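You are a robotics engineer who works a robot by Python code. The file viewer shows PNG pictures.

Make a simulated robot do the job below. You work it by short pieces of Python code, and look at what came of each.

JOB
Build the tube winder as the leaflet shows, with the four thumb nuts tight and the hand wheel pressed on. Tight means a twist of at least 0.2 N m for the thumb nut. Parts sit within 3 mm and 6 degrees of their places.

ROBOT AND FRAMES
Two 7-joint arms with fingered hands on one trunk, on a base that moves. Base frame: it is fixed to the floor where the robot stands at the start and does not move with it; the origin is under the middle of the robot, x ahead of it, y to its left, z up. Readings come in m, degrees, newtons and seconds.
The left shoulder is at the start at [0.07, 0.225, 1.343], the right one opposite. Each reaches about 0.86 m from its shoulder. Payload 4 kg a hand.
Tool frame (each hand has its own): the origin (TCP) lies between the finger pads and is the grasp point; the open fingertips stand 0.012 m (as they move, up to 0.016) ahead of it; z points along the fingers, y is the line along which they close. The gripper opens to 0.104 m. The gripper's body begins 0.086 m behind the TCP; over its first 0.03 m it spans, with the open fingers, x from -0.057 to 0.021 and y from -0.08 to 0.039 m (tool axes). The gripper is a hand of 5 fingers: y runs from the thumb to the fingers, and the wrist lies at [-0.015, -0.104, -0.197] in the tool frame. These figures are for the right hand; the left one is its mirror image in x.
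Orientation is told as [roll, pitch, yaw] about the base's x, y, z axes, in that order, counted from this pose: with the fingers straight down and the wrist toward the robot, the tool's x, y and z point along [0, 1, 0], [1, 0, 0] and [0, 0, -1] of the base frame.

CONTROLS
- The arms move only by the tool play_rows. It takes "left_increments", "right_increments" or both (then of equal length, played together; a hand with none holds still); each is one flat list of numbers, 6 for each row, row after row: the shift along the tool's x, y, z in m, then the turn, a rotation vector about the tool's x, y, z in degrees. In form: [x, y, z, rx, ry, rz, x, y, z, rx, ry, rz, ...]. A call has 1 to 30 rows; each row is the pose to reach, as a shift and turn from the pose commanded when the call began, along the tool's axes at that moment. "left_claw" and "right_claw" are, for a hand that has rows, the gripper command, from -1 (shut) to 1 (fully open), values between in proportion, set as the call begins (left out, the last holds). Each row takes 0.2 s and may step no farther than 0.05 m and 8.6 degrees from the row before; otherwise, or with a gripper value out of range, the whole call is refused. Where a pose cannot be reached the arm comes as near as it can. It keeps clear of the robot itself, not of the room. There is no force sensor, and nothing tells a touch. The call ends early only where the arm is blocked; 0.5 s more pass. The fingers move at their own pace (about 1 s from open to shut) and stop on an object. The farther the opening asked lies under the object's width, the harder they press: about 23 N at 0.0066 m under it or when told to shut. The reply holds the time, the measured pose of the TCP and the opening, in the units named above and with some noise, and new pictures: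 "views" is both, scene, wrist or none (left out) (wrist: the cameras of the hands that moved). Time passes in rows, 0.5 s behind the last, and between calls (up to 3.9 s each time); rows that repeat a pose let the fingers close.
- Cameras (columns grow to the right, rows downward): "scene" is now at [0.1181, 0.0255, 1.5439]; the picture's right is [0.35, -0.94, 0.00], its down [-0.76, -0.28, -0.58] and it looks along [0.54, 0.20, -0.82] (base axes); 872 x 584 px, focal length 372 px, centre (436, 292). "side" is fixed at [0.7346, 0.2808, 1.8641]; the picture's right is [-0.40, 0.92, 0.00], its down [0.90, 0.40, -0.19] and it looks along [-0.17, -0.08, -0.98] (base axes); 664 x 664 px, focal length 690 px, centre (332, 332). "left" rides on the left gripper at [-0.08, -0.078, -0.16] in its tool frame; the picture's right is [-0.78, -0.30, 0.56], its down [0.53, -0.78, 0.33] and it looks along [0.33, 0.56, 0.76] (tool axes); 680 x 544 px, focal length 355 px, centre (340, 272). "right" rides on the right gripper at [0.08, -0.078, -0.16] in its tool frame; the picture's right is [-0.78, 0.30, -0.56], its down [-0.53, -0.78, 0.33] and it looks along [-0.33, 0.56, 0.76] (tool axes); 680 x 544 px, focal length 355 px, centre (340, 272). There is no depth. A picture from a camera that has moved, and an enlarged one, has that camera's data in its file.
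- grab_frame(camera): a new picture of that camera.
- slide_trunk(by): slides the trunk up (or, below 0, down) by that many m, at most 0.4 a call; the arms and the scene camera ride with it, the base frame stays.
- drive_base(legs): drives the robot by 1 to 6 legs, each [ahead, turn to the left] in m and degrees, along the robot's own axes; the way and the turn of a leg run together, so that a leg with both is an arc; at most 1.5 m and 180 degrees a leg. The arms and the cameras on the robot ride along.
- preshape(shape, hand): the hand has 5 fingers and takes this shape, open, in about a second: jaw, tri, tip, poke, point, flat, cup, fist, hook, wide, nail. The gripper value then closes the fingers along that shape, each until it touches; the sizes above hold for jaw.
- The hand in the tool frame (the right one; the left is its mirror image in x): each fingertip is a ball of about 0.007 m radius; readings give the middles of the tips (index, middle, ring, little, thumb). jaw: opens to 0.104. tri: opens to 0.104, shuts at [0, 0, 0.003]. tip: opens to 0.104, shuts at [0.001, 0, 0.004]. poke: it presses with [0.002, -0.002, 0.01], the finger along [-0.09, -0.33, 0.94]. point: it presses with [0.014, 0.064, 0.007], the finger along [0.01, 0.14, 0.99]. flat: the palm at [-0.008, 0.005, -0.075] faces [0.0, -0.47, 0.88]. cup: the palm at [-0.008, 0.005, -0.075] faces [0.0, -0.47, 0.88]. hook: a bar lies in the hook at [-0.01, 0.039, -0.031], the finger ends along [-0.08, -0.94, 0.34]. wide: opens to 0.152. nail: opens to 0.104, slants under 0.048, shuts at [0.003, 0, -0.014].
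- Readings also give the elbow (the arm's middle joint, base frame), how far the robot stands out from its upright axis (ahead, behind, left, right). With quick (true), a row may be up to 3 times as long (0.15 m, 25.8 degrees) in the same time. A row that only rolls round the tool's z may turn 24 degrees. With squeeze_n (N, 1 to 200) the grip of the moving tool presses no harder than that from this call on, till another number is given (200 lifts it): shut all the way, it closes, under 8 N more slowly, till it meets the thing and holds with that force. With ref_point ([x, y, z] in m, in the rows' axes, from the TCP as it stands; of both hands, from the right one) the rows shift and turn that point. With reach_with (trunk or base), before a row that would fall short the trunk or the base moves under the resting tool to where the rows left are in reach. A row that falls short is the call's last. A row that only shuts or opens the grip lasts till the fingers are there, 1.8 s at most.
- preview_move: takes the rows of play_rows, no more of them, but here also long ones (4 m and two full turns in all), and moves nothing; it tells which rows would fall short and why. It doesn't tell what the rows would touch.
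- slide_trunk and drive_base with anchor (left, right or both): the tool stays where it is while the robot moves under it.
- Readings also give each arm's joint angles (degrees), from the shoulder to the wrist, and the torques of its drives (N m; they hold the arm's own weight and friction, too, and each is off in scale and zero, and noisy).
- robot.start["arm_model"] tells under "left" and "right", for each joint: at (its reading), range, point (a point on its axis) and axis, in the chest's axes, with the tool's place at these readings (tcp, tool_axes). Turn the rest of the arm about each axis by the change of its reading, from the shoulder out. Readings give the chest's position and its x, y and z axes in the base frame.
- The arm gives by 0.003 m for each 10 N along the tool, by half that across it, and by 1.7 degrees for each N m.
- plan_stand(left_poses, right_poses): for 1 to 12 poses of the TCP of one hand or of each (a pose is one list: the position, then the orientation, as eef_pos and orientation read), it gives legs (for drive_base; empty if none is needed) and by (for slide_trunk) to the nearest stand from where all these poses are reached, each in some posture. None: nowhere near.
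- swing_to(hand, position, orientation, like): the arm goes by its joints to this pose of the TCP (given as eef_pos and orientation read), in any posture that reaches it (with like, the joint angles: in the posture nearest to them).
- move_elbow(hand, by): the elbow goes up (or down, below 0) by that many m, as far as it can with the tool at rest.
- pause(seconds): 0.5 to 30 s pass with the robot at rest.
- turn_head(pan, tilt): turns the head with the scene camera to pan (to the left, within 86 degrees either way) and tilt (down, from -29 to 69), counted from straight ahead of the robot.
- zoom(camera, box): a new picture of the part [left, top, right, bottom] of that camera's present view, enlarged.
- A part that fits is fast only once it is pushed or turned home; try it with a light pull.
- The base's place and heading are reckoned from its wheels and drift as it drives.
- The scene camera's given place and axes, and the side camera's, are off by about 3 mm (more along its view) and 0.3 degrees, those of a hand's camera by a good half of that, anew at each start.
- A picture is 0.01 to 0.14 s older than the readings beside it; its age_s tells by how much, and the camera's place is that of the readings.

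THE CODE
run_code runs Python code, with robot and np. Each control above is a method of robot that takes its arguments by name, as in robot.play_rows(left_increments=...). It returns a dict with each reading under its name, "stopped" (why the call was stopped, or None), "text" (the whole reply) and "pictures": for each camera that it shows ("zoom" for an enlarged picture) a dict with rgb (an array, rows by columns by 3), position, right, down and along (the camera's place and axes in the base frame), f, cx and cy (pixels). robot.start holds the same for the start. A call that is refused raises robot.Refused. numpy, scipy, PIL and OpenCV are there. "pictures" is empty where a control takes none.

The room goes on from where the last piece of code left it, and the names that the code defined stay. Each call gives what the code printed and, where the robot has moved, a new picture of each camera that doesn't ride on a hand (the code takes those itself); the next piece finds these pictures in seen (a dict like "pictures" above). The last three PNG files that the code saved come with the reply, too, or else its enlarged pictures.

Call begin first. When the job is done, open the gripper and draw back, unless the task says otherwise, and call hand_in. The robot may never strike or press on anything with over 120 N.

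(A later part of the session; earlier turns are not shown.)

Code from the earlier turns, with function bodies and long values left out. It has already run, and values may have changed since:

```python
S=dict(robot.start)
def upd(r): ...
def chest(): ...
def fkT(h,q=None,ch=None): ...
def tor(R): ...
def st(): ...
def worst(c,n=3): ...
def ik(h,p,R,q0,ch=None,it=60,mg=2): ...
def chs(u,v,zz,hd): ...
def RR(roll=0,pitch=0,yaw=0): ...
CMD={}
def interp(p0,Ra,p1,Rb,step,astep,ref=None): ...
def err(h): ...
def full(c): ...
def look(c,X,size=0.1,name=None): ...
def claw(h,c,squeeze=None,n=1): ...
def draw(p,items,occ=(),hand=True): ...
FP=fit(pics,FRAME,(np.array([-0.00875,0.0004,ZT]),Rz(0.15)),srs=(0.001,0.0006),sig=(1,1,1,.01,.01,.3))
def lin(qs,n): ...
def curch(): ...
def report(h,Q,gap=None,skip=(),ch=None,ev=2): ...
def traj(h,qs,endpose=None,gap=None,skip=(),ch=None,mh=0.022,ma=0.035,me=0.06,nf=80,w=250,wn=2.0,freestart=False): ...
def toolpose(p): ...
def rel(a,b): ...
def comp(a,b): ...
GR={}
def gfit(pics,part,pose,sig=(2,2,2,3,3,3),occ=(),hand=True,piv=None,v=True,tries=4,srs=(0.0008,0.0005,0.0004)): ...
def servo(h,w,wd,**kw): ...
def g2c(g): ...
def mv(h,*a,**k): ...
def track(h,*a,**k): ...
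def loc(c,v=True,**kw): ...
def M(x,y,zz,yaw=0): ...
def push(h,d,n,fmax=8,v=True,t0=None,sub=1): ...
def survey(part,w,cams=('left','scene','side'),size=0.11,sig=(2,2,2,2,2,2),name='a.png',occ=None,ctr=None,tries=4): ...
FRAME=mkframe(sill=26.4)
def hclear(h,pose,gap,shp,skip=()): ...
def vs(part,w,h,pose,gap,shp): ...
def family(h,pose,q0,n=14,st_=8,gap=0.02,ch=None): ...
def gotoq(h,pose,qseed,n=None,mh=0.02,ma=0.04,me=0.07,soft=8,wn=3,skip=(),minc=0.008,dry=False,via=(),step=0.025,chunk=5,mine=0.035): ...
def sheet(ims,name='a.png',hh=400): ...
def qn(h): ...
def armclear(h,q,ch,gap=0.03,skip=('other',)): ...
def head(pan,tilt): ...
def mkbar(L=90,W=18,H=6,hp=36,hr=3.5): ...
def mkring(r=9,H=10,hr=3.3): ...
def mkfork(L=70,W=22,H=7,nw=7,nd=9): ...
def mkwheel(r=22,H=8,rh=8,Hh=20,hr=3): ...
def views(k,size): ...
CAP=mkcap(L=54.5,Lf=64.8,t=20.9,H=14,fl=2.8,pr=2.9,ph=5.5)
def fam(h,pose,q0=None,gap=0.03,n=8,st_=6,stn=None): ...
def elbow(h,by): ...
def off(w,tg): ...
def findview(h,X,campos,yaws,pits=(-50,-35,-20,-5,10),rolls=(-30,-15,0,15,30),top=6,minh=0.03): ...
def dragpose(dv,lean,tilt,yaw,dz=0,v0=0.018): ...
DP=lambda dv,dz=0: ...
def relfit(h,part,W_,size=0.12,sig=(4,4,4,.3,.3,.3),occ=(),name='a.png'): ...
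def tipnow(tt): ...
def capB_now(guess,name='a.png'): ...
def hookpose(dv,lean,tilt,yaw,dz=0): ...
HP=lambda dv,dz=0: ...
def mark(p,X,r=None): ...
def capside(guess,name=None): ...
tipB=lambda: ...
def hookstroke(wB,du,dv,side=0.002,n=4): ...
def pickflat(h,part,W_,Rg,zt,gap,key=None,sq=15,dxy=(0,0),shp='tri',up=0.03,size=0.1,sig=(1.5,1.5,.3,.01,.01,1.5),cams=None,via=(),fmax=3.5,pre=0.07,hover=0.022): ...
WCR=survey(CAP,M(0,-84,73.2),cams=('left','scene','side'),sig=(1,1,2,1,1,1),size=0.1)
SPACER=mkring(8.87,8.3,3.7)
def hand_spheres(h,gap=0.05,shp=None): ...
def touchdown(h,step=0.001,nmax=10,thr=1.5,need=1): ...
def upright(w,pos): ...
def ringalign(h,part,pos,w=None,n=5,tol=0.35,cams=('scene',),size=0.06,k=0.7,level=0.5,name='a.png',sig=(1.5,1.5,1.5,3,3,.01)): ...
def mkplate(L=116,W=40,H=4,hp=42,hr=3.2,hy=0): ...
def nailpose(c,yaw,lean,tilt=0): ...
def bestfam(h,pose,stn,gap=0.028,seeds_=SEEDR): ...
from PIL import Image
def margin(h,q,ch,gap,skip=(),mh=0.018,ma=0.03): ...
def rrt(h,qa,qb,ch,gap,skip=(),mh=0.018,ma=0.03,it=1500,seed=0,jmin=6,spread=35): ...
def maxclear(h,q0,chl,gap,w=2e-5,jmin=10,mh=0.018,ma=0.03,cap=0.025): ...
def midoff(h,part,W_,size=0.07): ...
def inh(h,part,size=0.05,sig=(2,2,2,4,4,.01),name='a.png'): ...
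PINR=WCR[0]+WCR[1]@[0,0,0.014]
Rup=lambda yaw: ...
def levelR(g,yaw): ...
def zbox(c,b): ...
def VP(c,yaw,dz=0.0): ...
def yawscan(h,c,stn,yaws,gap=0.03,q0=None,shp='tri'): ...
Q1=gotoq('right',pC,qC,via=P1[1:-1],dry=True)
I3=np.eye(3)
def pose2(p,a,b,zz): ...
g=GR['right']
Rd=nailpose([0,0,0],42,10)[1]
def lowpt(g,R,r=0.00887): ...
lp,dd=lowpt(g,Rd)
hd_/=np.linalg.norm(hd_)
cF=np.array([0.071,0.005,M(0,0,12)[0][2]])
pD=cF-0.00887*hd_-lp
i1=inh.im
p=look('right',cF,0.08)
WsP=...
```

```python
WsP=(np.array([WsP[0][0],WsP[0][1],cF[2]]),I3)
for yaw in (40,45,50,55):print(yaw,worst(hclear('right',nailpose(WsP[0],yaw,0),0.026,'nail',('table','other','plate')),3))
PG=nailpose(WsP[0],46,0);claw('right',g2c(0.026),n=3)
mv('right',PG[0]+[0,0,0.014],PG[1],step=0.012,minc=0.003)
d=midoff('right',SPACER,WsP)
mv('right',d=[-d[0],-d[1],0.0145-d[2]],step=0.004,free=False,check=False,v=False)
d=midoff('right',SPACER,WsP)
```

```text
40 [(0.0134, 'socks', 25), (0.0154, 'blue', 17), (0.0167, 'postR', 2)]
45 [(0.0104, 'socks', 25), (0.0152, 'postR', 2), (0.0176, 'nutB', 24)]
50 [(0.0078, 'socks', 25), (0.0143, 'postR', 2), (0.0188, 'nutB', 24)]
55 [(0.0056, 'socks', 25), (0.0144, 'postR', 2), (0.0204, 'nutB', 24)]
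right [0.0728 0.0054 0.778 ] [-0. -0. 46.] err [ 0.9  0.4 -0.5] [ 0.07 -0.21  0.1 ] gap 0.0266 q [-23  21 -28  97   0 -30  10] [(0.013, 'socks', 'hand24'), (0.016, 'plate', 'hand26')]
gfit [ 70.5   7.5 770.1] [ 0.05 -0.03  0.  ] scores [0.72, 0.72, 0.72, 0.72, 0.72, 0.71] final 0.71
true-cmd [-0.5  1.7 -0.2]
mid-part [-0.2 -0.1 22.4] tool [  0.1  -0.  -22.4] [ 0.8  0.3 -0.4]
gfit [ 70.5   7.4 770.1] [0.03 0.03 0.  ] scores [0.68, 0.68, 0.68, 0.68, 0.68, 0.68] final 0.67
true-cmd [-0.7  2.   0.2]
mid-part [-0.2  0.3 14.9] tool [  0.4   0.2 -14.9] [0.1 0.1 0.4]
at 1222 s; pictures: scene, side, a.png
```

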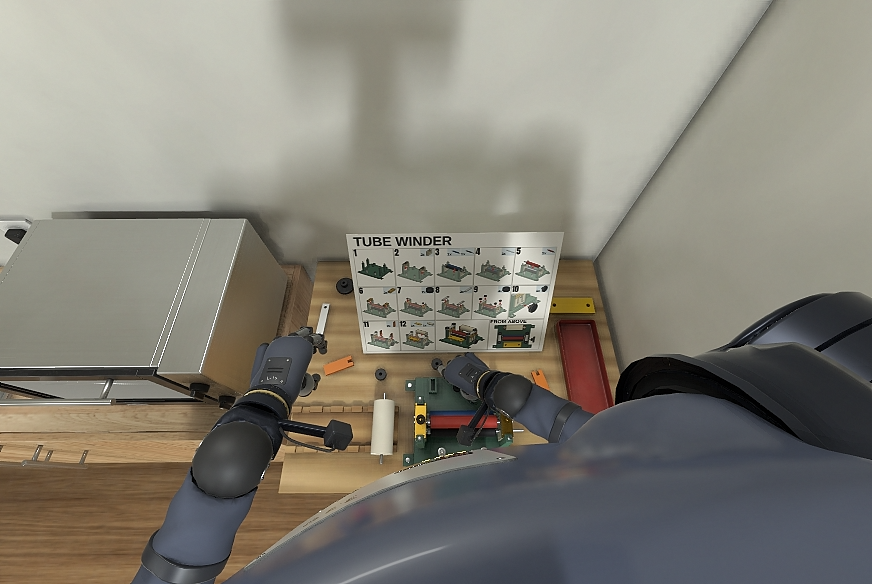

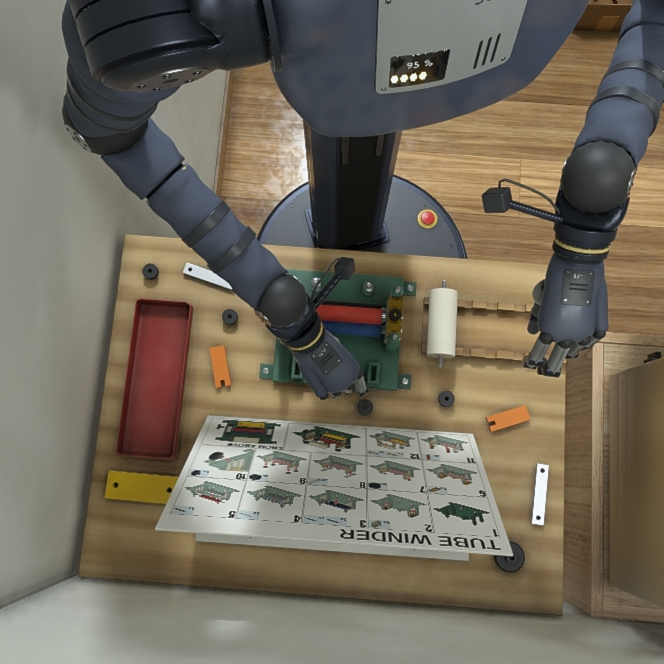

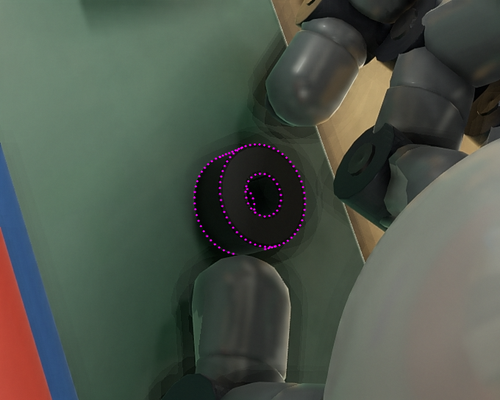

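```python
print(armclear('right',qn('right'),chest()))
elbow('right',-0.014)
d=midoff('right',SPACER,WsP)
mv('right',d=[-d[0],-d[1],0],step=0.004,free=False,check=False,v=False)
ok=push('right',[0,0,-(d[2]-0.0055)],5,fmax=5);d=midoff('right',SPACER,WsP)
```

```text
(0.026, 'rwall', 'up6')
elbow None [-23.  21. -28.  95.  -0. -28.  10.] (0.026, 'rwall', 'up6') (array([ 0.2, -0. ,  0.5]), array([ 0.07, -0.19, -0.01]))
gfit [ 70.4   7.4 770.2] [ 0.06  0.06 -0.  ] scores [0.68, 0.68, 0.68, 0.68, 0.68, 0.67] final 0.66
true-cmd [-0.6  1.9  0.2]
mid-part [-0.1  0.2 14.9] tool [  0.2   0.2 -14.9] [ 0.2 -0.   0.5]
1.9 [-0.0, 0.0, 0.0] [0.2, 0.6, 0.6]
3.8 [2.2, 2.6, -2.8] [0.6, 0.1, 0.4]
5.7 [0.4, 0.5, 1.2] [0.7, 0.5, 1.7]
7.5 [0.6, 0.8, 2.0] [1.0, -0.9, 1.8]
9.4 [3.0, 1.8, 3.5] [1.0, -0.9, 3.4]
gfit [ 70.6   7.4 770.1] [-0.02 -0.03 -0.  ] scores [0.62, 0.62, 0.62, 0.62, 0.62, 0.61] final 0.61
true-cmd [0.2 2.5 3.3]
mid-part [1.1 1.1 9.4] tool [ 0.   1.7 -9.4] [ 1.  -0.9  3.4]
at 1225 s; pictures: scene, side, a.png
```

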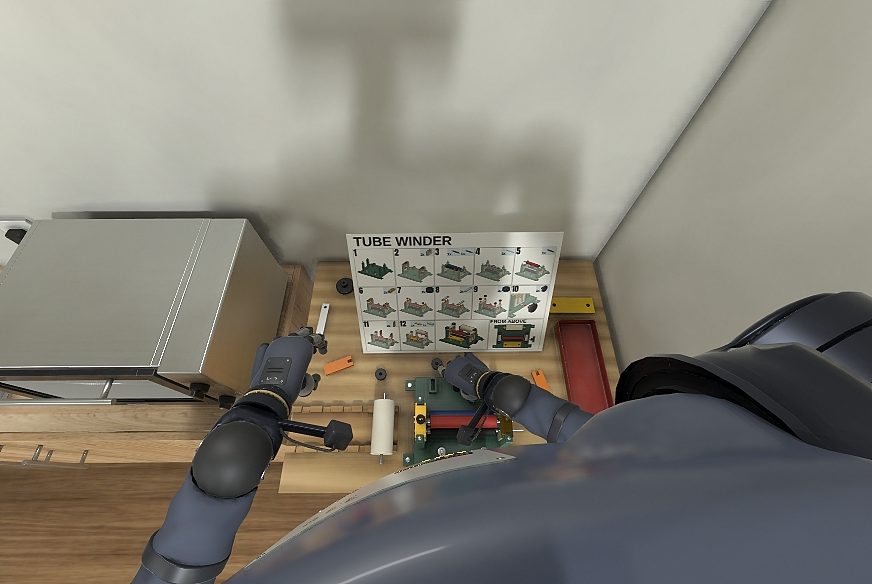

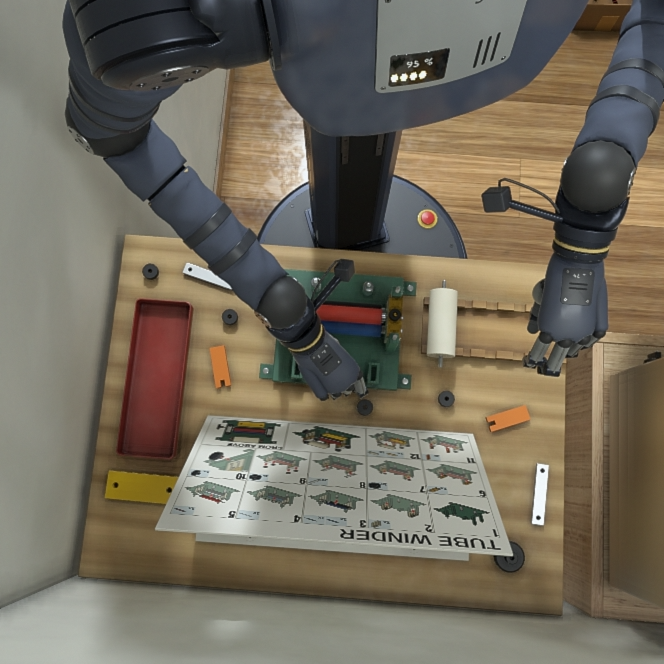

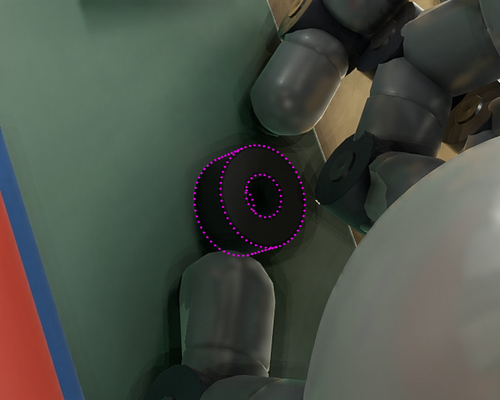

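```python
mv('right',d=[-0.0005,-0.0005,0.002],free=False,check=False,v=False)
print('gap',claw('right',-1,squeeze=5,n=4),S['right_fingertips'],err('right'))
GR['right']=rel(toolpose(full('right')),(WsP[0]+[0,0,-0.0008],I3))
w=inh('right',SPACER);i1=inh.im
mv('right',d=[0,0,0.012],free=False,check=False,v=False,step=0.004);w=inh('right',SPACER);i2=inh.im
for k in range(2):
    mv('right',d=[0.006,0,0.004],free=False,check=False,v=False,step=0.008);mv('right',d=[-0.006,0,-0.004],free=False,check=False,v=False,step=0.008)
w=inh('right',SPACER);sheet([i1,i2,inh.im],'a.png');print(S['right_fingertips'])
```

```text
gap 0.0137 [[0.0019, 0.0134, -0.0146], [-0.0084, -0.0039, -0.052], [-0.0251, -0.0073, -0.0606], [-0.0361, -0.0076, -0.0652], [0.0013, -0.015, -0.0155]] (array([0.3, 0.4, 2.2]), array([ 0.21, -0.33, -0.01]))
gfit [ 70.    5.2 769.7] [2.51 1.81 0.04] scores [0.52, 0.52, 0.52, 0.5, 0.5] final 0.53
inh [ 2.1 -1.8 -5.7] axis [-0.054 -0.001 -0.999] moved [-1.2 -1.9 -0.5] [-0.5  3.   0. ] gap 0.0137
gfit [ 70.8   5.8 778.6] [2.66 0.12 0.09] scores [0.58, 0.58, 0.58, 0.58, 0.58] final 0.57
inh [ 1.8 -1.5 -4.5] axis [-0.038 -0.029 -0.999] moved [-0.3  0.3  1.2] [-1.6 -0.9  0. ] gap 0.0116
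gfit [ 70.7   5.8 778.2] [ 2.59 -0.68  0.1 ] scores [0.58, 0.57, 0.57, 0.57, 0.56] final 0.57
inh [ 1.8 -1.6 -4.5] axis [-0.027 -0.038 -0.999] moved [ 0.  -0.1 -0. ] [-0.5 -0.6  0. ] gap 0.0116
[[0.003, 0.0118, -0.0133], [-0.0083, -0.0034, -0.0567], [-0.025, -0.0061, -0.0638], [-0.0375, -0.0062, -0.0697], [0.0013, -0.015, -0.0155]]
at 1231 s; pictures: scene, side, a.png
```

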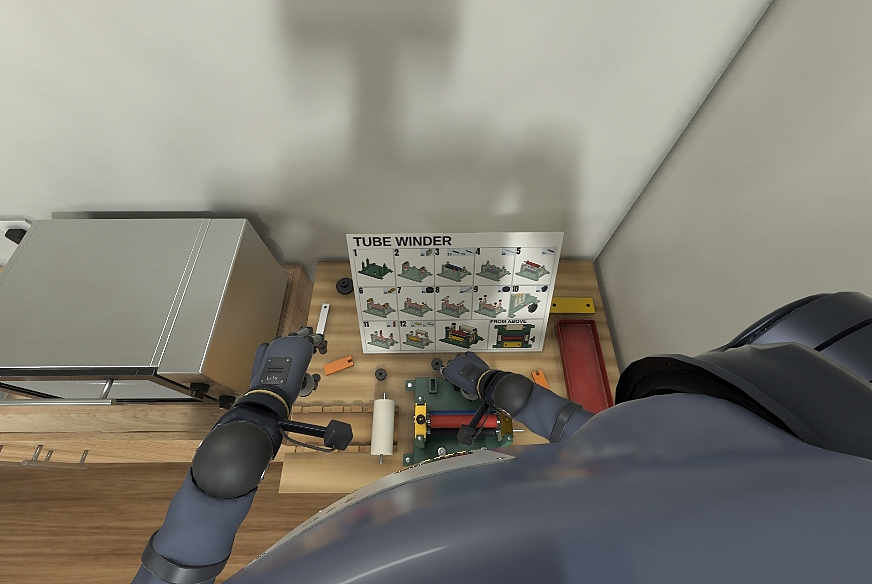

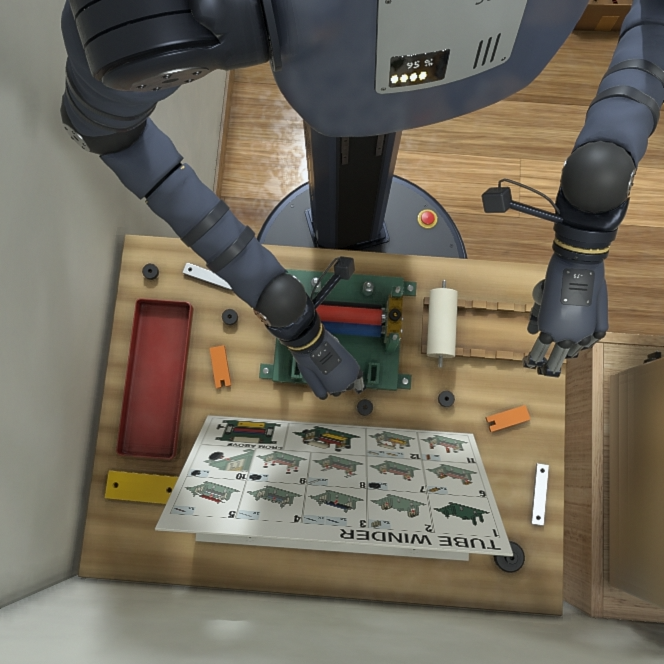

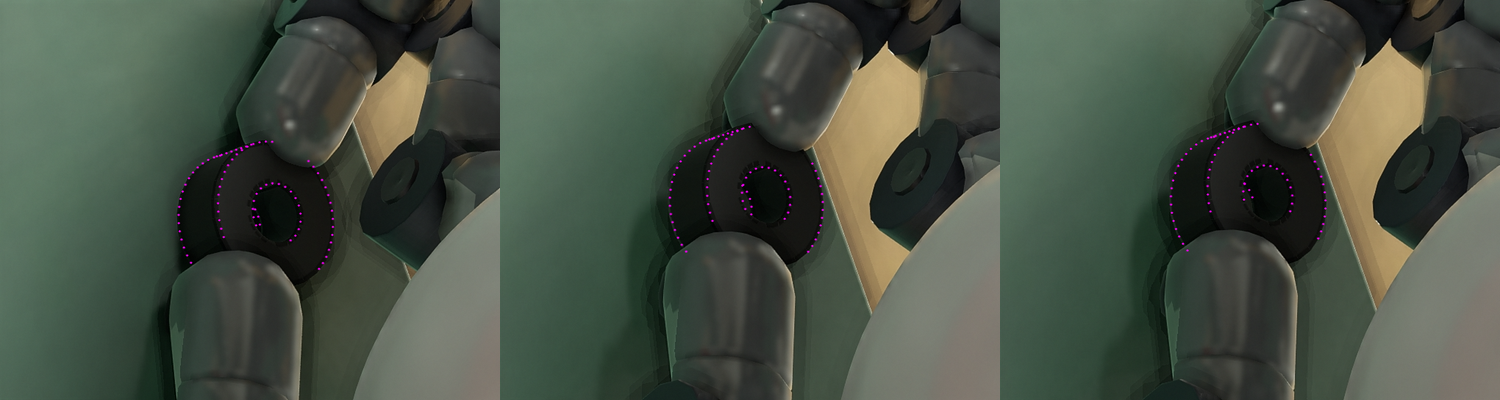

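```python
mv('right',d=[0,0,0.10],step=0.012);w=inh('right',SPACER)
g=GR['right'];RP=RR(0,0,126);PP=(PINR+[0,0,0.035]-RP@g[0],RP)
qP,e=ik('right',*PP,np.array([-31,14,1,108,50,-83,-103.]),chest());print(qP.round(),armclear('right',qP,chest()))
Q1=gotoq('right',PP,qP,dry=True,mh=0.012);report('right',Q1,ev=1)
```

```text
NOT MOVED from row 0 ik 0.0 [(-0.007, 'rwall', 'up6'), (0.022, 'socks', 'hand24')] [-28.  26. -26. 118.   2. -45.  11.]
Traceback (most recent call last):
  File "code254", line 1, in <module>
    mv('right',d=[0,0,0.10],step=0.012);w=inh('right',SPACER)
    ~~^^^^^^^^^^^^^^^^^^^^^^^^^^^^^^^^^
Halt: check
at 1231 s; pictures: none, as the robot has not moved
```

```python
fam('right',CMD['right'],n=4,gap=0.012)
r=robot.move_elbow(hand='right',by=-0.02);upd(r);print(r['text'][:600]);print(qn('right').round(),armclear('right',qn('right'),chest()))
```

```text
-3 [-26, 15, -21, 96, 7, -29, -4] elb [-0.189 -0.271  1.114] (0.041, 'torso', 'up3')
-2 [-25, 17, -23, 96, 4, -29, 1] elb [-0.181 -0.279  1.115] (0.039, 'rwall', 'up6')
-1 [-24, 19, -26, 96, 2, -29, 5] elb [-0.172 -0.287  1.116] (0.031, 'rwall', 'up6')
0 [-23, 21, -28, 96, 0, -29, 10] elb [-0.163 -0.294  1.117] (0.024, 'rwall', 'up6')
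1 [-22, 23, -31, 96, -2, -29, 15] elb [-0.153 -0.3    1.118] (0.018, 'rwall', 'up6')
2 [-21, 25, -33, 96, -4, -29, 19] elb [-0.144 -0.306  1.12 ] (0.012, 'rwall', 'up6')
3 [-19, 27, -36, 96, -6, -29, 24] elb [-0.134 -0.311  1.121] (0.007, 'rwall', 'up6')
time: 1232.3
left_eef_pos: [0.497, 0.4594, 1.0165]
left_orientation: [0.0, -14.9, 20.3]
left_finger_gap: 0.0303
left_shape: tri
left_fingertips: [[-0.0091, 0.0218, 0.0043], [0.0097, 0.0223, 0.0045], [0.0249, -0.0066, -0.055], [0.0368, -0.0079, -0.0605], [-0.0002, -0.0227, 0.0039]]
left_joint angles: [-20.1, 27.6, -31.5, 136.4, -9.9, -56.5, 26.5]
left_joint torques: [1.11, 2.02, 0.82, 6.43, -0.35, 0.94, 0.04]
left_elbow: [0.0452, 0.4234, 1.1244]
right_eef_pos: [0.6025, 0.2394, 0.7743]
right_orientation: [0.0, -0.3, 66.4]
right_finger_gap: 0.0116
right_shape: nail
right_fingertips: [[0.003, 0.01
[-23.  21. -28.  96.   0. -29.  10.] (0.024, 'rwall', 'up6')
at 1232 s; pictures: scene, side
```

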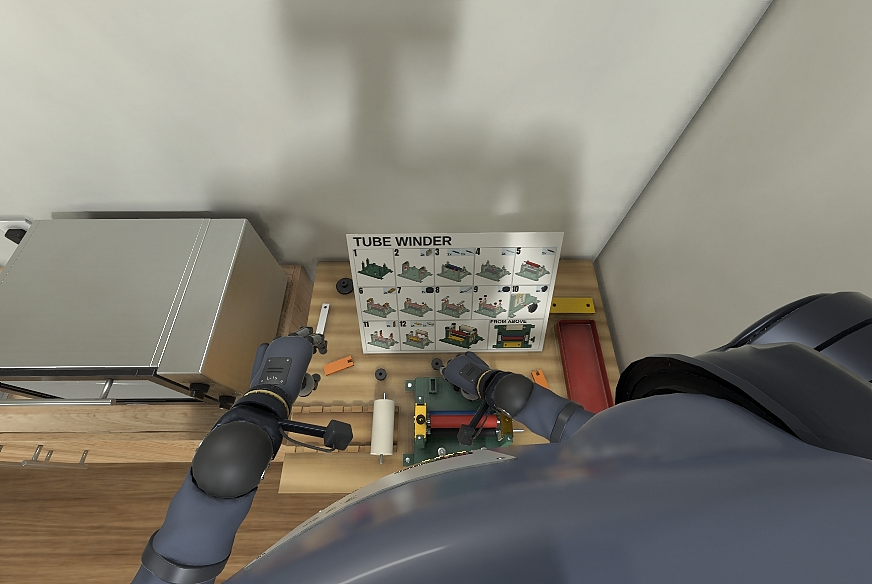

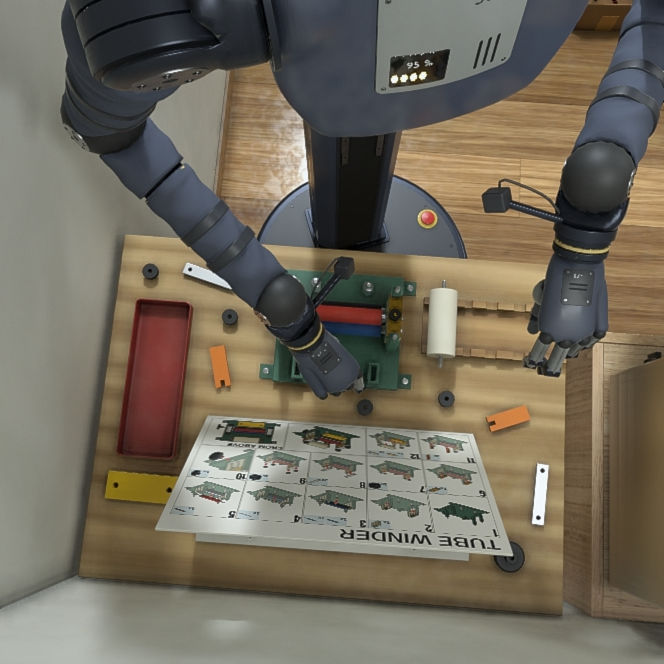

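```python
print(robot.start['arm_model']['right']['slides'])
g=GR['right'];RP=RR(0,0,126);PP=(PINR+[0,0,0.035]-RP@g[0],RP)
c0=curch()
for zz in (1.45,1.48,1.51):
    stn=(c0[0],c0[1],zz,c0[3]);print(zz,bestfam('right',PP,stn),bestfam('right',(PP[0]-[0,0,0.035],RP),stn))
    q=qn('right');ch=chs(*stn);p0=(CMD['right'][0]+[0,0,zz-c0[2]],CMD['right'][1]);p1=(np.array([*p0[0][:2],0.885]),p0[1])
    for a,b in ((p0,p1),(p1,PP)):
        for pp,RR_ in interp(*a,*b,0.01,3):q,e=ik('right',pp,RR_,q,ch)
        print('   mn',q.round(),armclear('right',q,ch))
```

```text
[False, False, False, False, False, False, False]
1.45 (53, [-30, 13, 0, 107, 48, -87, -108], (0.038, 'torso', 'up3')) (57, [-28, 15, -3, 99, 49, -81, -110], (0.042, 'rwall', 'up6'))
   mn [-27.  25. -27. 112.   1. -40.  11.] (0.001, 'rwall', 'up6')
   mn [ 18.  60. -85. 107.  76. -30. -75.] (-0.074, 'rwall', 'up6')
1.48 (55, [-28, 15, -3, 100, 49, -81, -109], (0.04, 'rwall', 'up6')) (57, [-25, 16, -6, 92, 51, -76, -112], (0.042, 'rwall', 'up6'))
   mn [-26.  23. -27. 106.   1. -36.  10.] (0.01, 'rwall', 'up6')
   mn [  31.   55. -104.  101.   84.  -20.  -78.] (-0.046, 'rwall', 'up6')
1.51 (55, [-26, 14, -4, 93, 49, -78, -113], (0.04, 'torso', 'up3')) (60, [-22, 16, -8, 84, 52, -71, -115], (0.045, 'torso', 'up3'))
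   mn [-24.  22. -28.  99.   0. -31.  10.] (0.02, 'rwall', 'up6')
   mn [  55.   39. -144.   93.   59.    6.  -34.] (0.046, 'rwall', 'up6')
at 1232 s; pictures: none, as the robot has not moved
```

```python
qP,e=ik('right',*PP,np.array([-31,12,2,112,48,-88,-103.]),chest());print(qP.round(),armclear('right',qP,chest()))
# lift while leaning back the way the hand came down
Rl=nailpose([0,0,0],42,10)[1];pa=(CMD['right'][0]+[0.003,-0.003,0.015],Rl);pb=(np.array([0.078,0.0,0.88]),nailpose([0,0,0],42,14)[1])
q=qn('right');ch=chest()
for a,b in ((CMD['right'],pa),(pa,pb)):
    for pp,RR_ in interp(*a,*b,0.01,3):q,e=ik('right',pp,RR_,q,ch)
    print('   mn',q.round(),armclear('right',q,ch))
Q1=traj('right',lin([q,qP],12),endpose=PP,gap=0.012,mh=0.015,ma=0.035,wn=4,soft=4) if False else None
mv('right',*pa,step=0.006,astep=2);mv('right',*pb,step=0.012,astep=2);w=inh('right',SPACER)
Q1=gotoq('right',PP,qP,dry=True,mh=0.015);report('right',Q1,ev=1)
```

```text
[ -32.   14.    1.  115.   49.  -92. -103.] (0.038, 'rwall', 'up6')
   mn [-29.  11. -22. 100. -19. -33.  11.] (0.027, 'torso', 'up3')
   mn [-34.  11. -23. 119. -22. -48.   7.] (0.005, 'torso', 'fore4')
right [0.0756 0.0017 0.7896] [-10.  -0.  42.] err [ 0.2  0.1 -0.8] [-0.01 -0.14 -0.2 ] gap 0.0124 q [-29  12 -23 100 -20 -34  13] [(0.023, 'blue', 'hand17'), (0.025, 'plate', 'hand26')]
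right [ 0.0778 -0.      0.8801] [-14.   0.  42.] err [-1.6 -0.2  0.7] [-0.15 -0.13 -0.2 ] gap 0.0125 q [-33  13 -24 119 -23 -49  10] [(0.046, 'rwall', 'up6'), (0.06, 'postR', 'hand17')]
gfit [ 75.2   1.3 883.9] [ -8.78 -10.08  -2.84] scores [0.57, 0.57, 0.57, 0.56, 0.55] final 0.57
inh [ 2.  -1.9 -4.8] axis [-0.015 -0.013 -1.   ] moved [ 0.2 -0.2 -0.3] [ 1.4 -0.7 -0.4] gap 0.0125
planq right n 20 cost 427 ik 0.0 [(0.01, 'postR', 'hand26'), (0.033, 'leaf', 'hand26')] qend [ -31   15    1  116   50  -91 -102] want [ -31   14    2  116   49  -92 -103]
0 [0.076 0.    0.88 ] [-14.  -0.  42.] plan elb [-0.23 -0.27  1.13] | mn [-33  13 -24 119 -23 -49  10] [-0.23 -0.27  1.13] [(0.046, 'rwall', 'up6'), (0.06, 'postR', 'hand17')] -0.35
1 [ 0.235 -0.013  0.987] [-34. -14.  42.] plan elb [-0.16 -0.25  1.1 ] | mn [-19  14 -20 122 -32 -50   5] [-0.16 -0.25  1.1 ] [(0.039, 'leaf', 'hand26'), (0.043, 'gus', 'hand26')] -0.34
2 [ 0.3   -0.041  1.075] [-50. -19.  44.] plan elb [-0.12 -0.24  1.09] | mn [-12  15 -18 125 -40 -53   1] [-0.12 -0.24  1.09] [(0.05, 'leaf', 'hand19'), (0.052, 'gus', 'hand19')] -0.35
3 [ 0.319 -0.073  1.125] [-62. -18.  43.] plan elb [-0.1  -0.24  1.09] | mn [ -9  16 -17 127 -47 -57  -4] [-0.1  -0.24  1.09] [(0.076, 'gus', 'hand19'), (0.076, 'rwall', 'up6')] -0.35
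4 [ 0.318 -0.104  1.146] [-70. -13.  39.] plan elb [-0.1  -0.24  1.09] | mn [ -8  16 -17 128 -52 -63 -10] [-0.1  -0.24  1.09] [(0.076, 'rwall', 'up6'), (0.085, 'back', 'hand24')] -0.35
5 [ 0.308 -0.132  1.149] [-75.  -6.  35.] plan elb [-0.1  -0.24  1.09] | mn [ -8  16 -17 128 -55 -69 -17] [-0.1  -0.24  1.09] [(0.074, 'rwall', 'up6'), (0.091, 'gus', 'hand26')] -0.35
6 [ 0.292 -0.155  1.139] [-79.   3.  31.] plan elb [-0.1  -0.24  1.09] | mn [ -9  16 -17 128 -57 -74 -24] [-0.1  -0.25  1.09] [(0.073, 'rwall', 'up6'), (0.084, 'gus', 'hand22')] -0.35
7 [ 0.273 -0.171  1.121] [-81.  13.  27.] plan elb [-0.11 -0.24  1.09] | mn [-10  16 -17 128 -56 -80 -32] [-0.11 -0.25  1.09] [(0.072, 'gus', 'hand22'), (0.072, 'rwall', 'up6')] -0.35
8 [ 0.253 -0.181  1.097] [-81.  24.  26.] plan elb [-0.12 -0.25  1.09] | mn [-12  16 -17 127 -53 -85 -40] [-0.12 -0.25  1.09] [(0.064, 'leaf', 'hand24'), (0.066, 'gus', 'hand22')] -0.35
9 [ 0.233 -0.184  1.068] [-78.  36.  29.] plan elb [-0.12 -0.25  1.09] | mn [-13  15 -17 126 -48 -89 -47] [-0.12 -0.25  1.09] [(0.06, 'leaf', 'hand24'), (0.07, 'gus', 'hand22')] -0.35
10 [ 0.216 -0.18   1.036] [-72.  46.  36.] plan elb [-0.13 -0.25  1.09] | mn [-14  15 -17 125 -42 -92 -54] [-0.13 -0.25  1.09] [(0.057, 'leaf', 'hand36'), (0.063, 'gus', 'hand43')] -0.35
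11 [ 0.202 -0.17   1.004] [-61.  54.  50.] plan elb [-0.13 -0.25  1.09] | mn [-14  15 -17 123 -34 -94 -60] [-0.13 -0.25  1.09] [(0.053, 'leaf', 'hand43'), (0.057, 'gus', 'hand43')] -0.35
12 [ 0.188 -0.155  0.973] [-44.  57.  69.] plan elb [-0.13 -0.25  1.09] | mn [-15  15 -17 122 -25 -94 -65] [-0.13 -0.25  1.09] [(0.05, 'leaf', 'hand43'), (0.054, 'gus', 'hand43')] -0.35
13 [ 0.176 -0.141  0.946] [-28.  55.  87.] plan elb [-0.13 -0.25  1.09] | mn [-15  15 -16 120 -15 -94 -70] [-0.13 -0.25  1.09] [(0.05, 'leaf', 'hand43'), (0.054, 'gus', 'hand43')] -0.35
14 [ 0.164 -0.127  0.925] [-16.  49. 101.] plan elb [-0.13 -0.25  1.09] | mn [-14  15 -14 119  -5 -94 -75] [-0.13 -0.25  1.09] [(0.053, 'leaf', 'hand43'), (0.057, 'gus', 'hand43')] -0.36
15 [ 0.155 -0.113  0.911] [-10.  42. 109.] plan elb [-0.13 -0.25  1.09] | mn [-14  15 -12 117   5 -94 -79] [-0.13 -0.25  1.09] [(0.057, 'leaf', 'hand43'), (0.061, 'gus', 'hand43')] -0.36
16 [ 0.148 -0.098  0.904] [ -7.  34. 114.] plan elb [-0.13 -0.25  1.09] | mn [-14  15  -9 116  14 -94 -83] [-0.13 -0.25  1.09] [(0.063, 'leaf', 'hand43'), (0.067, 'gus', 'hand43')] -0.37
17 [ 0.138 -0.081  0.901] [ -6.  26. 117.] plan elb [-0.13 -0.25  1.09] | mn [-14  15  -6 116  24 -94 -87] [-0.13 -0.25  1.09] [(0.068, 'rwall', 'up6'), (0.073, 'leaf', 'hand45')] -0.38
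18 [ 0.116 -0.062  0.899] [ -6.  17. 120.] plan elb [-0.14 -0.25  1.09] | mn [-16  14  -4 115  33 -93 -92] [-0.14 -0.25  1.09] [(0.067, 'rwall', 'up6'), (0.075, 'postR', 'hand27')] -0.38
19 [ 0.071 -0.046  0.893] [ -6.   7. 123.] plan elb [-0.17 -0.25  1.1 ] | mn [-21  13  -2 116  42 -92 -96] [-0.17 -0.26  1.1 ] [(0.05, 'postR', 'hand26'), (0.063, 'rwall', 'up6')] -0.39
20 [-0.008 -0.081  0.875] [ -0.   0. 126.] plan elb [-0.22 -0.28  1.12] | mn [ -31   15    1  116   49  -91 -102] [-0.21 -0.28  1.13] [(0.01, 'postR', 'hand26'), (0.034, 'capR', 'hand26')] -0.42
at 1236 s; pictures: scene, side, a.png
```

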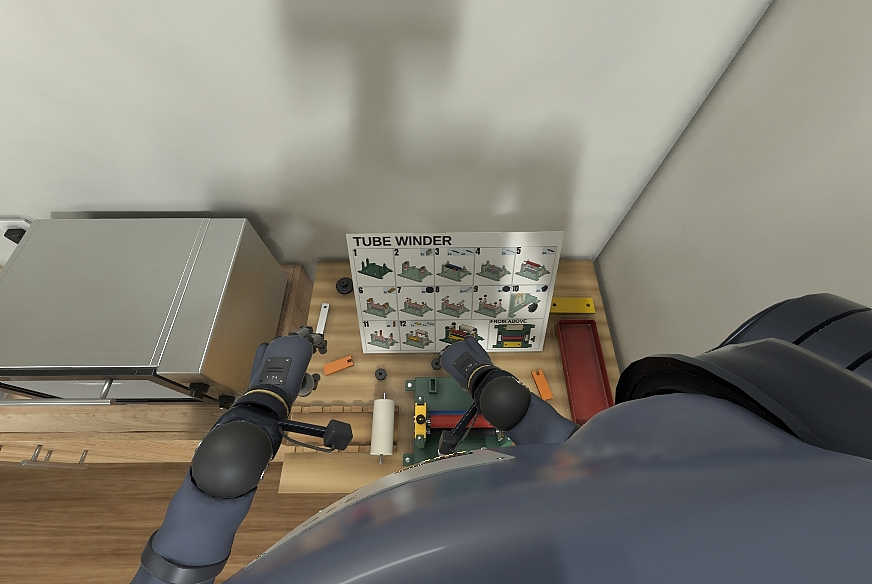

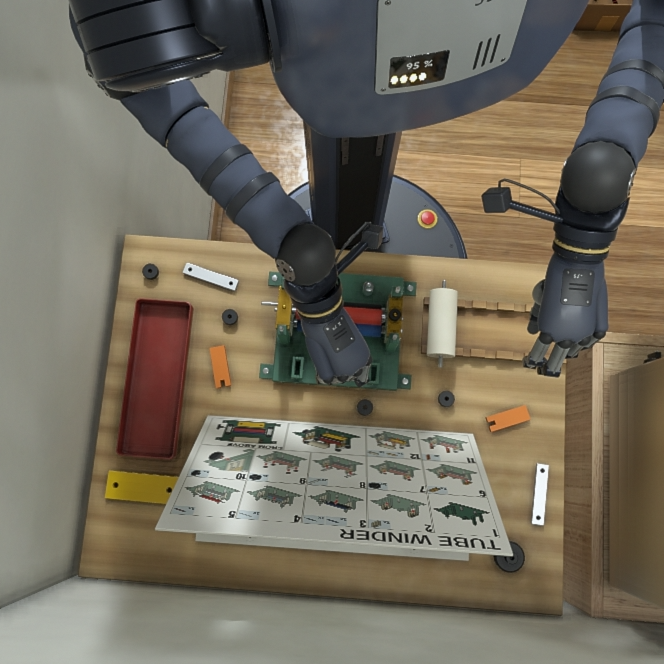

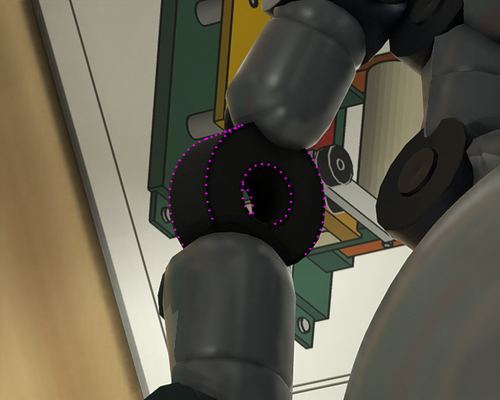

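```python
ch=chest()
def stepview(poses,q):
    pv=CMD['right']
    for P_ in poses:
        for pp,RR_ in interp(*pv,*P_,0.01,3):q,e=ik('right',pp,RR_,q,ch)
        pv=P_;F=family('right',P_,q,n=7,st_=6,gap=0.012,ch=ch);best=max(F,key=lambda a:armclear('right',a[1],ch)[0])
        e0=fkT('right',q,ch)[2][3];e1=fkT('right',best[1],ch)[2][3]
        print(P_[0].round(3),tor(P_[1]).round(),'mn',q.round().astype(int),armclear('right',q,ch),'-> tuck dz',round((e1-e0)[2],4),best[1].round().astype(int),armclear('right',best[1],ch)[0],worst(hclear('right',P_,0.012,'nail',('other',)),1));q=best[1]
SP=[(np.array(p_),nailpose([0,0,0],y_,l_)[1]) for p_,y_,l_ in (((0.09,-0.05,0.89),55,20),((0.10,-0.09,0.895),70,22),((0.10,-0.10,0.895),85,20),((0.09,-0.10,0.895),100,15),((0.07,-0.09,0.895),112,8),((0.04,-0.085,0.89),122,3))]+[PP]
stepview(SP,qn('right'))
```

```text
[ 0.09 -0.05  0.89] [-20.  -0.  55.] mn [-35  29 -24 123 -15 -43   4] (-0.03, 'rwall', 'up6') -> tuck dz -0.0083 [-40  13 -11 123  -3 -40 -23] 0.034 [(0.0436, 'postR', 17)]
[ 0.1   -0.09   0.895] [-22.   0.  70.] mn [-41  34 -12 123  12 -32 -27] (-0.061, 'rwall', 'up6') -> tuck dz -0.0214 [-42  19  -1 123  26 -38 -54] -0.001 [(0.0587, 'postR', 19)]
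[ 0.1   -0.1    0.895] [-20.   0.  85.] mn [-40  37  -6 120  45 -35 -62] (-0.073, 'rwall', 'up6') -> tuck dz -0.0386 [-40  17   7 120  49 -51 -83] 0.009 [(0.0622, 'postR', 26)]
[ 0.09  -0.1    0.895] [-15.   0. 100.] mn [-36  27   4 117  60 -60 -89] (-0.029, 'rwall', 'up6') -> tuck dz -0.0285 [-33  12  13 117  55 -73 -98] 0.037 [(0.0522, 'postR', 26)]
[ 0.07  -0.09   0.895] [ -8.   0. 112.] mn [-29  17   8 116  56 -83 -97] (0.024, 'rwall', 'up6') -> tuck dz -0.006 [-28  14  10 116  54 -86 -99] 0.041 [(0.038, 'postR', 26)]
[ 0.04  -0.085  0.89 ] [ -3.   0. 122.] mn [ -27   16    5  115   54  -92 -100] (0.033, 'rwall', 'up6') -> tuck dz -0.0051 [ -27   13    7  115   51  -95 -103] 0.038 [(0.0248, 'postR', 26)]
[-0.008 -0.081  0.875] [  0.   0. 126.] mn [ -31   12    3  116   48  -93 -104] (0.035, 'torso', 'up3') -> tuck dz 0.0 [ -31   12    3  116   48  -93 -104] 0.035 [(0.0102, 'postR', 26)]
at 1236 s; pictures: none, as the robot has not moved
```

```python
QX=Q1;ims=[]
for a,b in ((0,2),(2,7),(7,13),(13,18)):
    track('right',QX[a:b+1],chunk=6,v=False,mine=0.03,step=0.018,astep=4);g0=GR['right'];w=inh('right',SPACER,name=None);ims.append(inh.im)
    if S['right_finger_gap']<0.0105 or np.linalg.norm(GR['right'][0]-g0[0])>0.0012:print('slip');break
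sheet(ims,'a.png');st()
```

```text
gfit [ 294.1  -38.3 1074.5] [-23.22 -47.87   0.26] scores [0.6, 0.6, 0.6, 0.59, 0.59] final 0.6
inh [ 2.4 -2.2 -5.2] axis [-0.022 -0.007 -1.   ] moved [ 0.3 -0.3 -0.4] [ 0.4  0.4 -0.3] gap 0.0125
gfit [ 267.  -165.1 1120.6] [-77.96 -31.69  18.83] scores [0.61, 0.6, 0.58, 0.58, 0.55] final 0.63
inh [ 2.8 -2.7 -6. ] axis [-0.019 -0.006 -1.   ] moved [ 0.4 -0.5 -0.8] [ 0.  -0.1  0.1] gap 0.0125
gfit [ 171.7 -136.3  951. ] [-55.45  21.24  44.16] scores [0.56, 0.56, 0.56, 0.55, 0.55] final 0.55
inh [ 2.7 -2.5 -5.8] axis [-0.011 -0.017 -1.   ] moved [-0.1  0.1  0.2] [-0.6 -0.5  1.1] gap 0.0125
gfit [114.9 -62.1 905.4] [-13.77  10.47  73.74] scores [0.59, 0.58, 0.58, 0.58, 0.58] final 0.57
inh [ 2.7 -2.5 -5.6] axis [-0.072  0.008 -0.997] moved [0.  0.  0.2] [ 1.4  3.5 -1.2] gap 0.0125
t 1255.0 chest [-0.2424  0.0337  1.4085] head 19.86 stopped None
left [0.051  0.2485 1.0164] [  0.  -14.9  -0. ] gap 0.0303 tri q [-20.0, 27.6, -31.5, 136.4, -9.9, -56.6, 26.5] elb [-0.385  0.375  1.126]
right [ 0.1176 -0.0612  0.9002] [ -6.2  16.6 120.1] gap 0.0125 nail q [-15.7, 14.2, -4.1, 115.4, 33.1, -92.8, -91.3] elb [-0.137 -0.251  1.094]
at 1255 s; pictures: scene, side, a.png
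```

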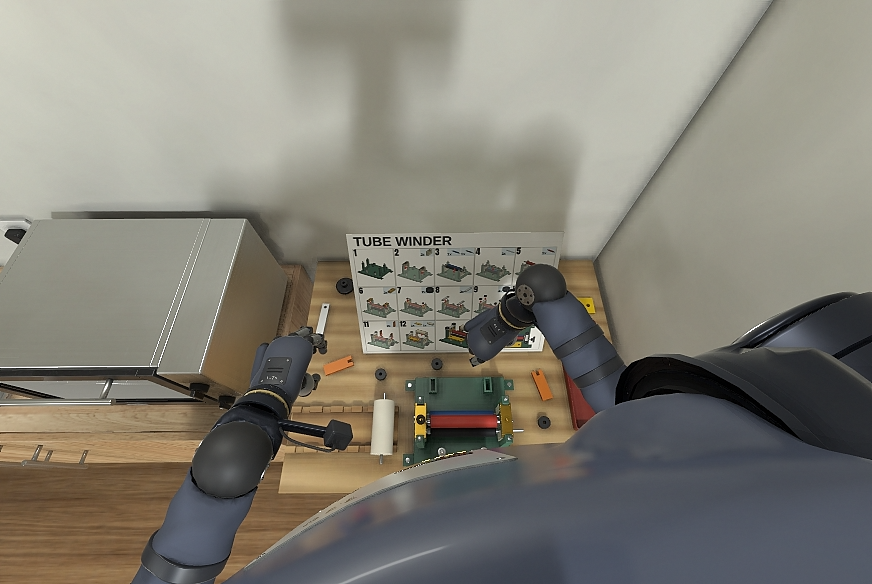

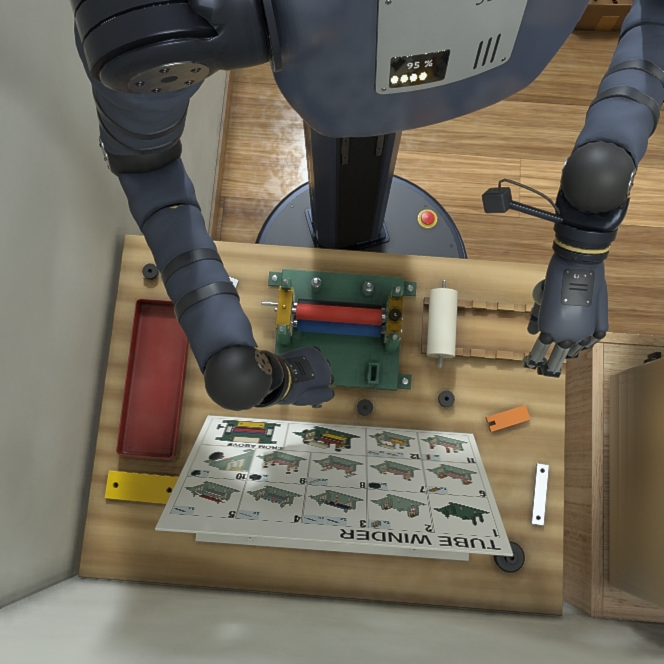

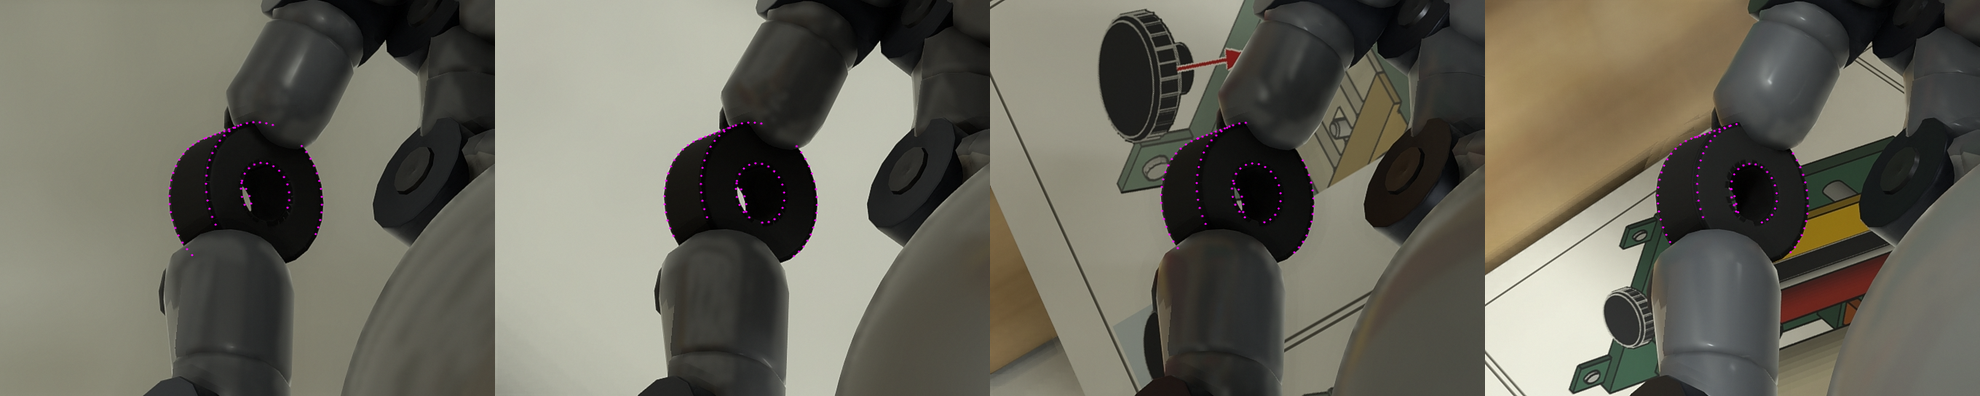

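```python
GR['right']=(np.array([0.0024,-0.0022,-0.0052]),GR['right'][1])
g=GR['right'];PP=(PINR+[0,0,0.04]-RP@g[0],RP)
track('right',QX[18:20],chunk=6,v=False,mine=0.03)
mv('right',*PP,step=0.012,astep=3)
print(armclear('right',qn('right'),chest()))
loc('scene',v=False);loc('right')
ps=[look(c,PINR+[0,0,0.015],0.14) for c in('right','scene','side')]
w=comp(toolpose(full('right')),GR['right'])
sheet([draw(p,[(SPACER,w),(CAP,WCR),(FRAME,FP)]) for p in ps],'a.png',hh=520)
```

```text
right [-0.0084 -0.0805  0.8793] [  0.   0. 126.] err [-2.1 -0.8  0.3] [-0.08 -0.06 -0.1 ] gap 0.0112 q [ -32   15    1  117   49  -92 -101] [(0.014, 'postR', 'hand26'), (0.032, 'rwall', 'up6')]
(0.032, 'rwall', 'up6')
loc right n 7 edges 843 d [ 0.06 -0.94  2.    0.27  0.2  -0.15]
at 1258 s; pictures: scene, side, a.png
```

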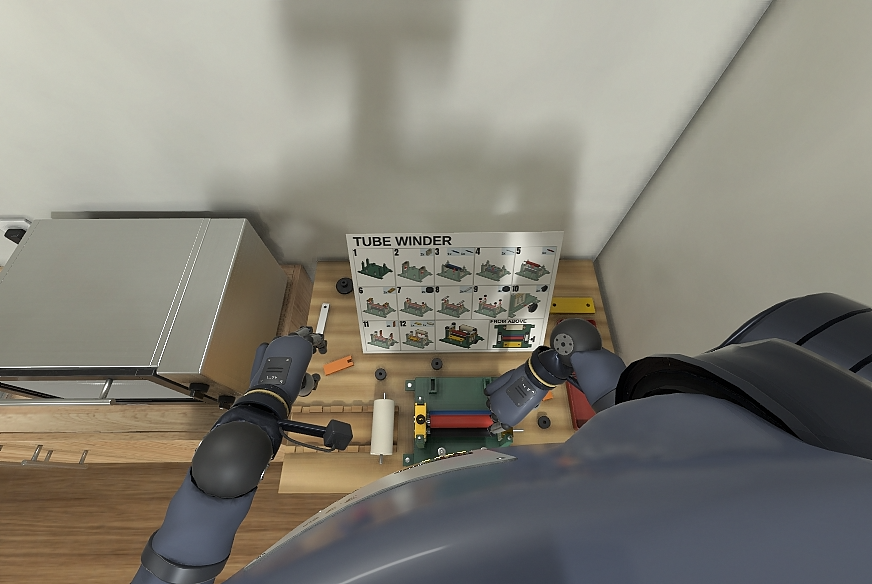

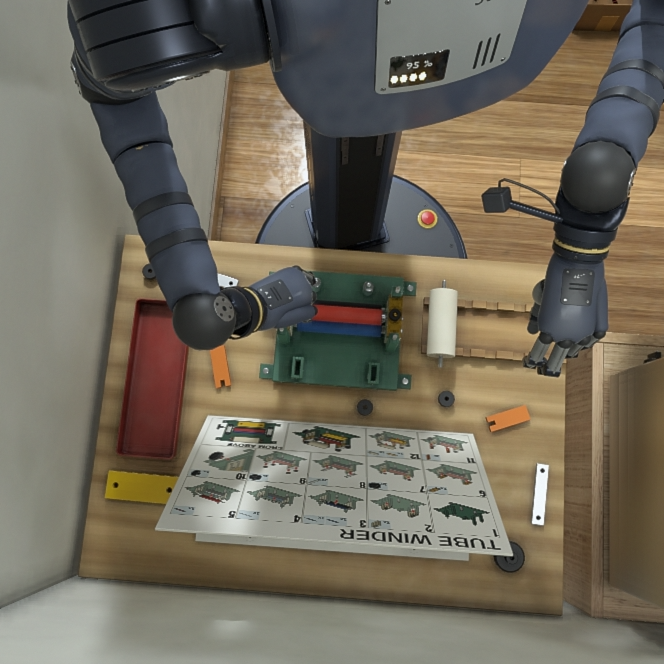

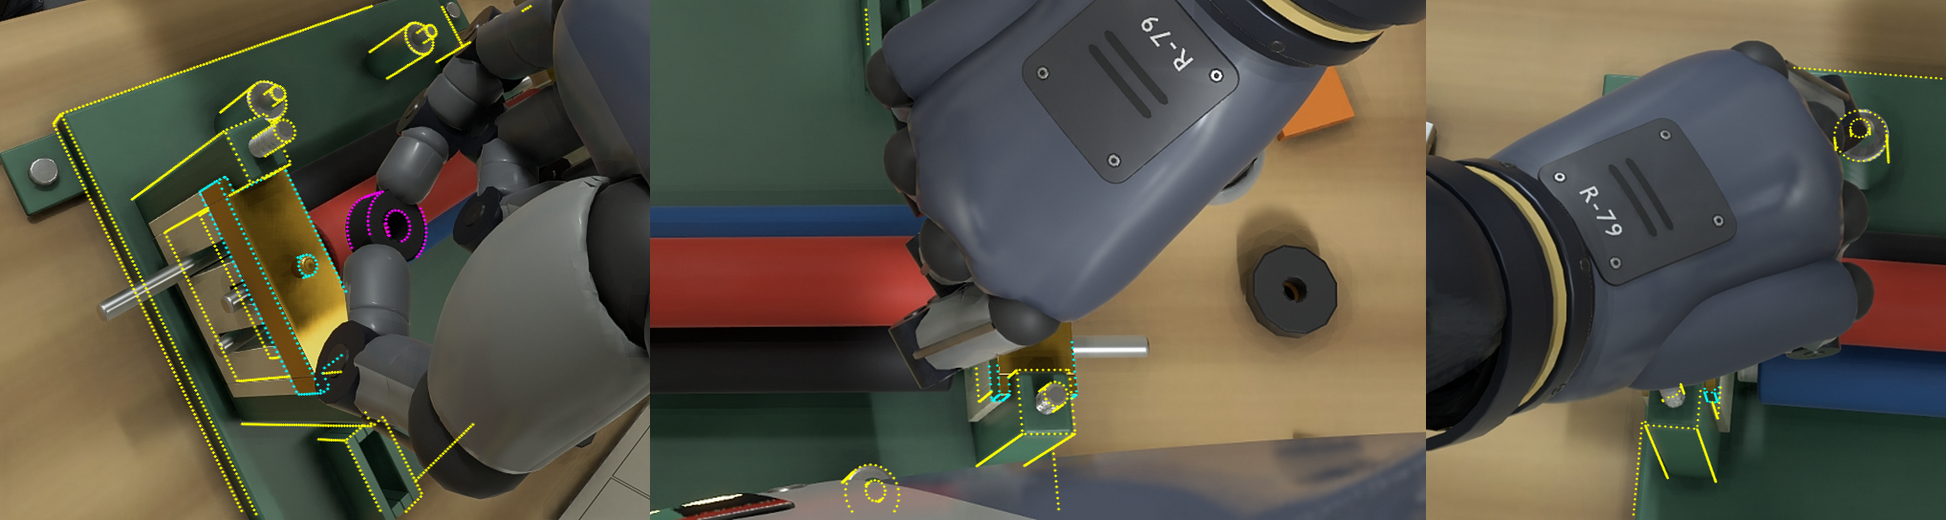

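```python
w=inh('right',SPACER,sig=(.5,.5,.5,3,3,.01));print(S['right_fingertips'])
def hoff(h,tg):
    loc(h,v=False);tp=toolpose(full(h));w=comp(tp,GR[h]);d=(w[0]-tg)*1000;print('off',d.round(2),'tilt',np.degrees(np.cross([0,0,1],w[1][:,2]))[:2].round(1),'err',err(h)[0]);return w
w=hoff('right',PINR)
servo('right',w,(PINR+[0,0,0.02],w[1]),v=False);w=hoff('right',PINR)
servo('right',w,(PINR+[0,0,0.0095],w[1]),v=False);w=inh('right',SPACER,sig=(.5,.5,.5,3,3,.01));w=hoff('right',PINR)
p=look('right',PINR+[0,0,0.008],0.06);wc=gfit([p],CAP,WCR,sig=(1,1,.3,.01,.01,.01),occ=[(SPACER,w),(FRAME,FP)]);print(((wc[0]-WCR[0])*1000).round(2))
sheet([draw(p,[(SPACER,w),(CAP,WCR),(FRAME,FP)]),p['rgb']],'a.png',hh=640)
```

```text
gfit [-11.1 -81.8 884. ] [ 2.29  3.37 80.81] scores [0.67, 0.66, 0.66, 0.66, 0.66] final 0.65
inh [ 2.5 -2.4 -5. ] axis [-0.07   0.015 -0.997] moved [ 0.1 -0.2  0.2] [ 0.4 -0.1  0. ] gap 0.0112
[[0.0025, 0.0112, -0.0127], [-0.0078, -0.0032, -0.0568], [-0.0248, -0.0042, -0.0638], [-0.0375, -0.0062, -0.0697], [0.0031, -0.0144, -0.0146]]
off [-2.25  1.78 39.54] tilt [-3.   2.8] err [-1.9 -0.7  0.3]
off [ 0.35 -0.53 19.76] tilt [-3.   2.8] err [-0.4 -0.7  0.3]
gfit [ -7.9 -85.  854.6] [ 2.07  4.02 80.66] scores [0.63, 0.62, 0.62, 0.62, 0.62] final 0.62
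inh [ 2.6 -2.4 -5.1] axis [-0.072  0.02  -0.997] moved [ 0.1 -0.  -0.1] [0.3 0.1 0. ] gap 0.0113
off [-0.54 -0.71 11.15] tilt [-3.5  2.8] err [-0.5 -1.5  0.3]
gfit [ -9.  -83.3 830.6] [-0.09 -0.05 -0.21] scores [0.78, 0.78, 0.78, 0.78] final 0.77
[-0.1   0.36  0.1 ]
at 1260 s; pictures: scene, side, a.png
```

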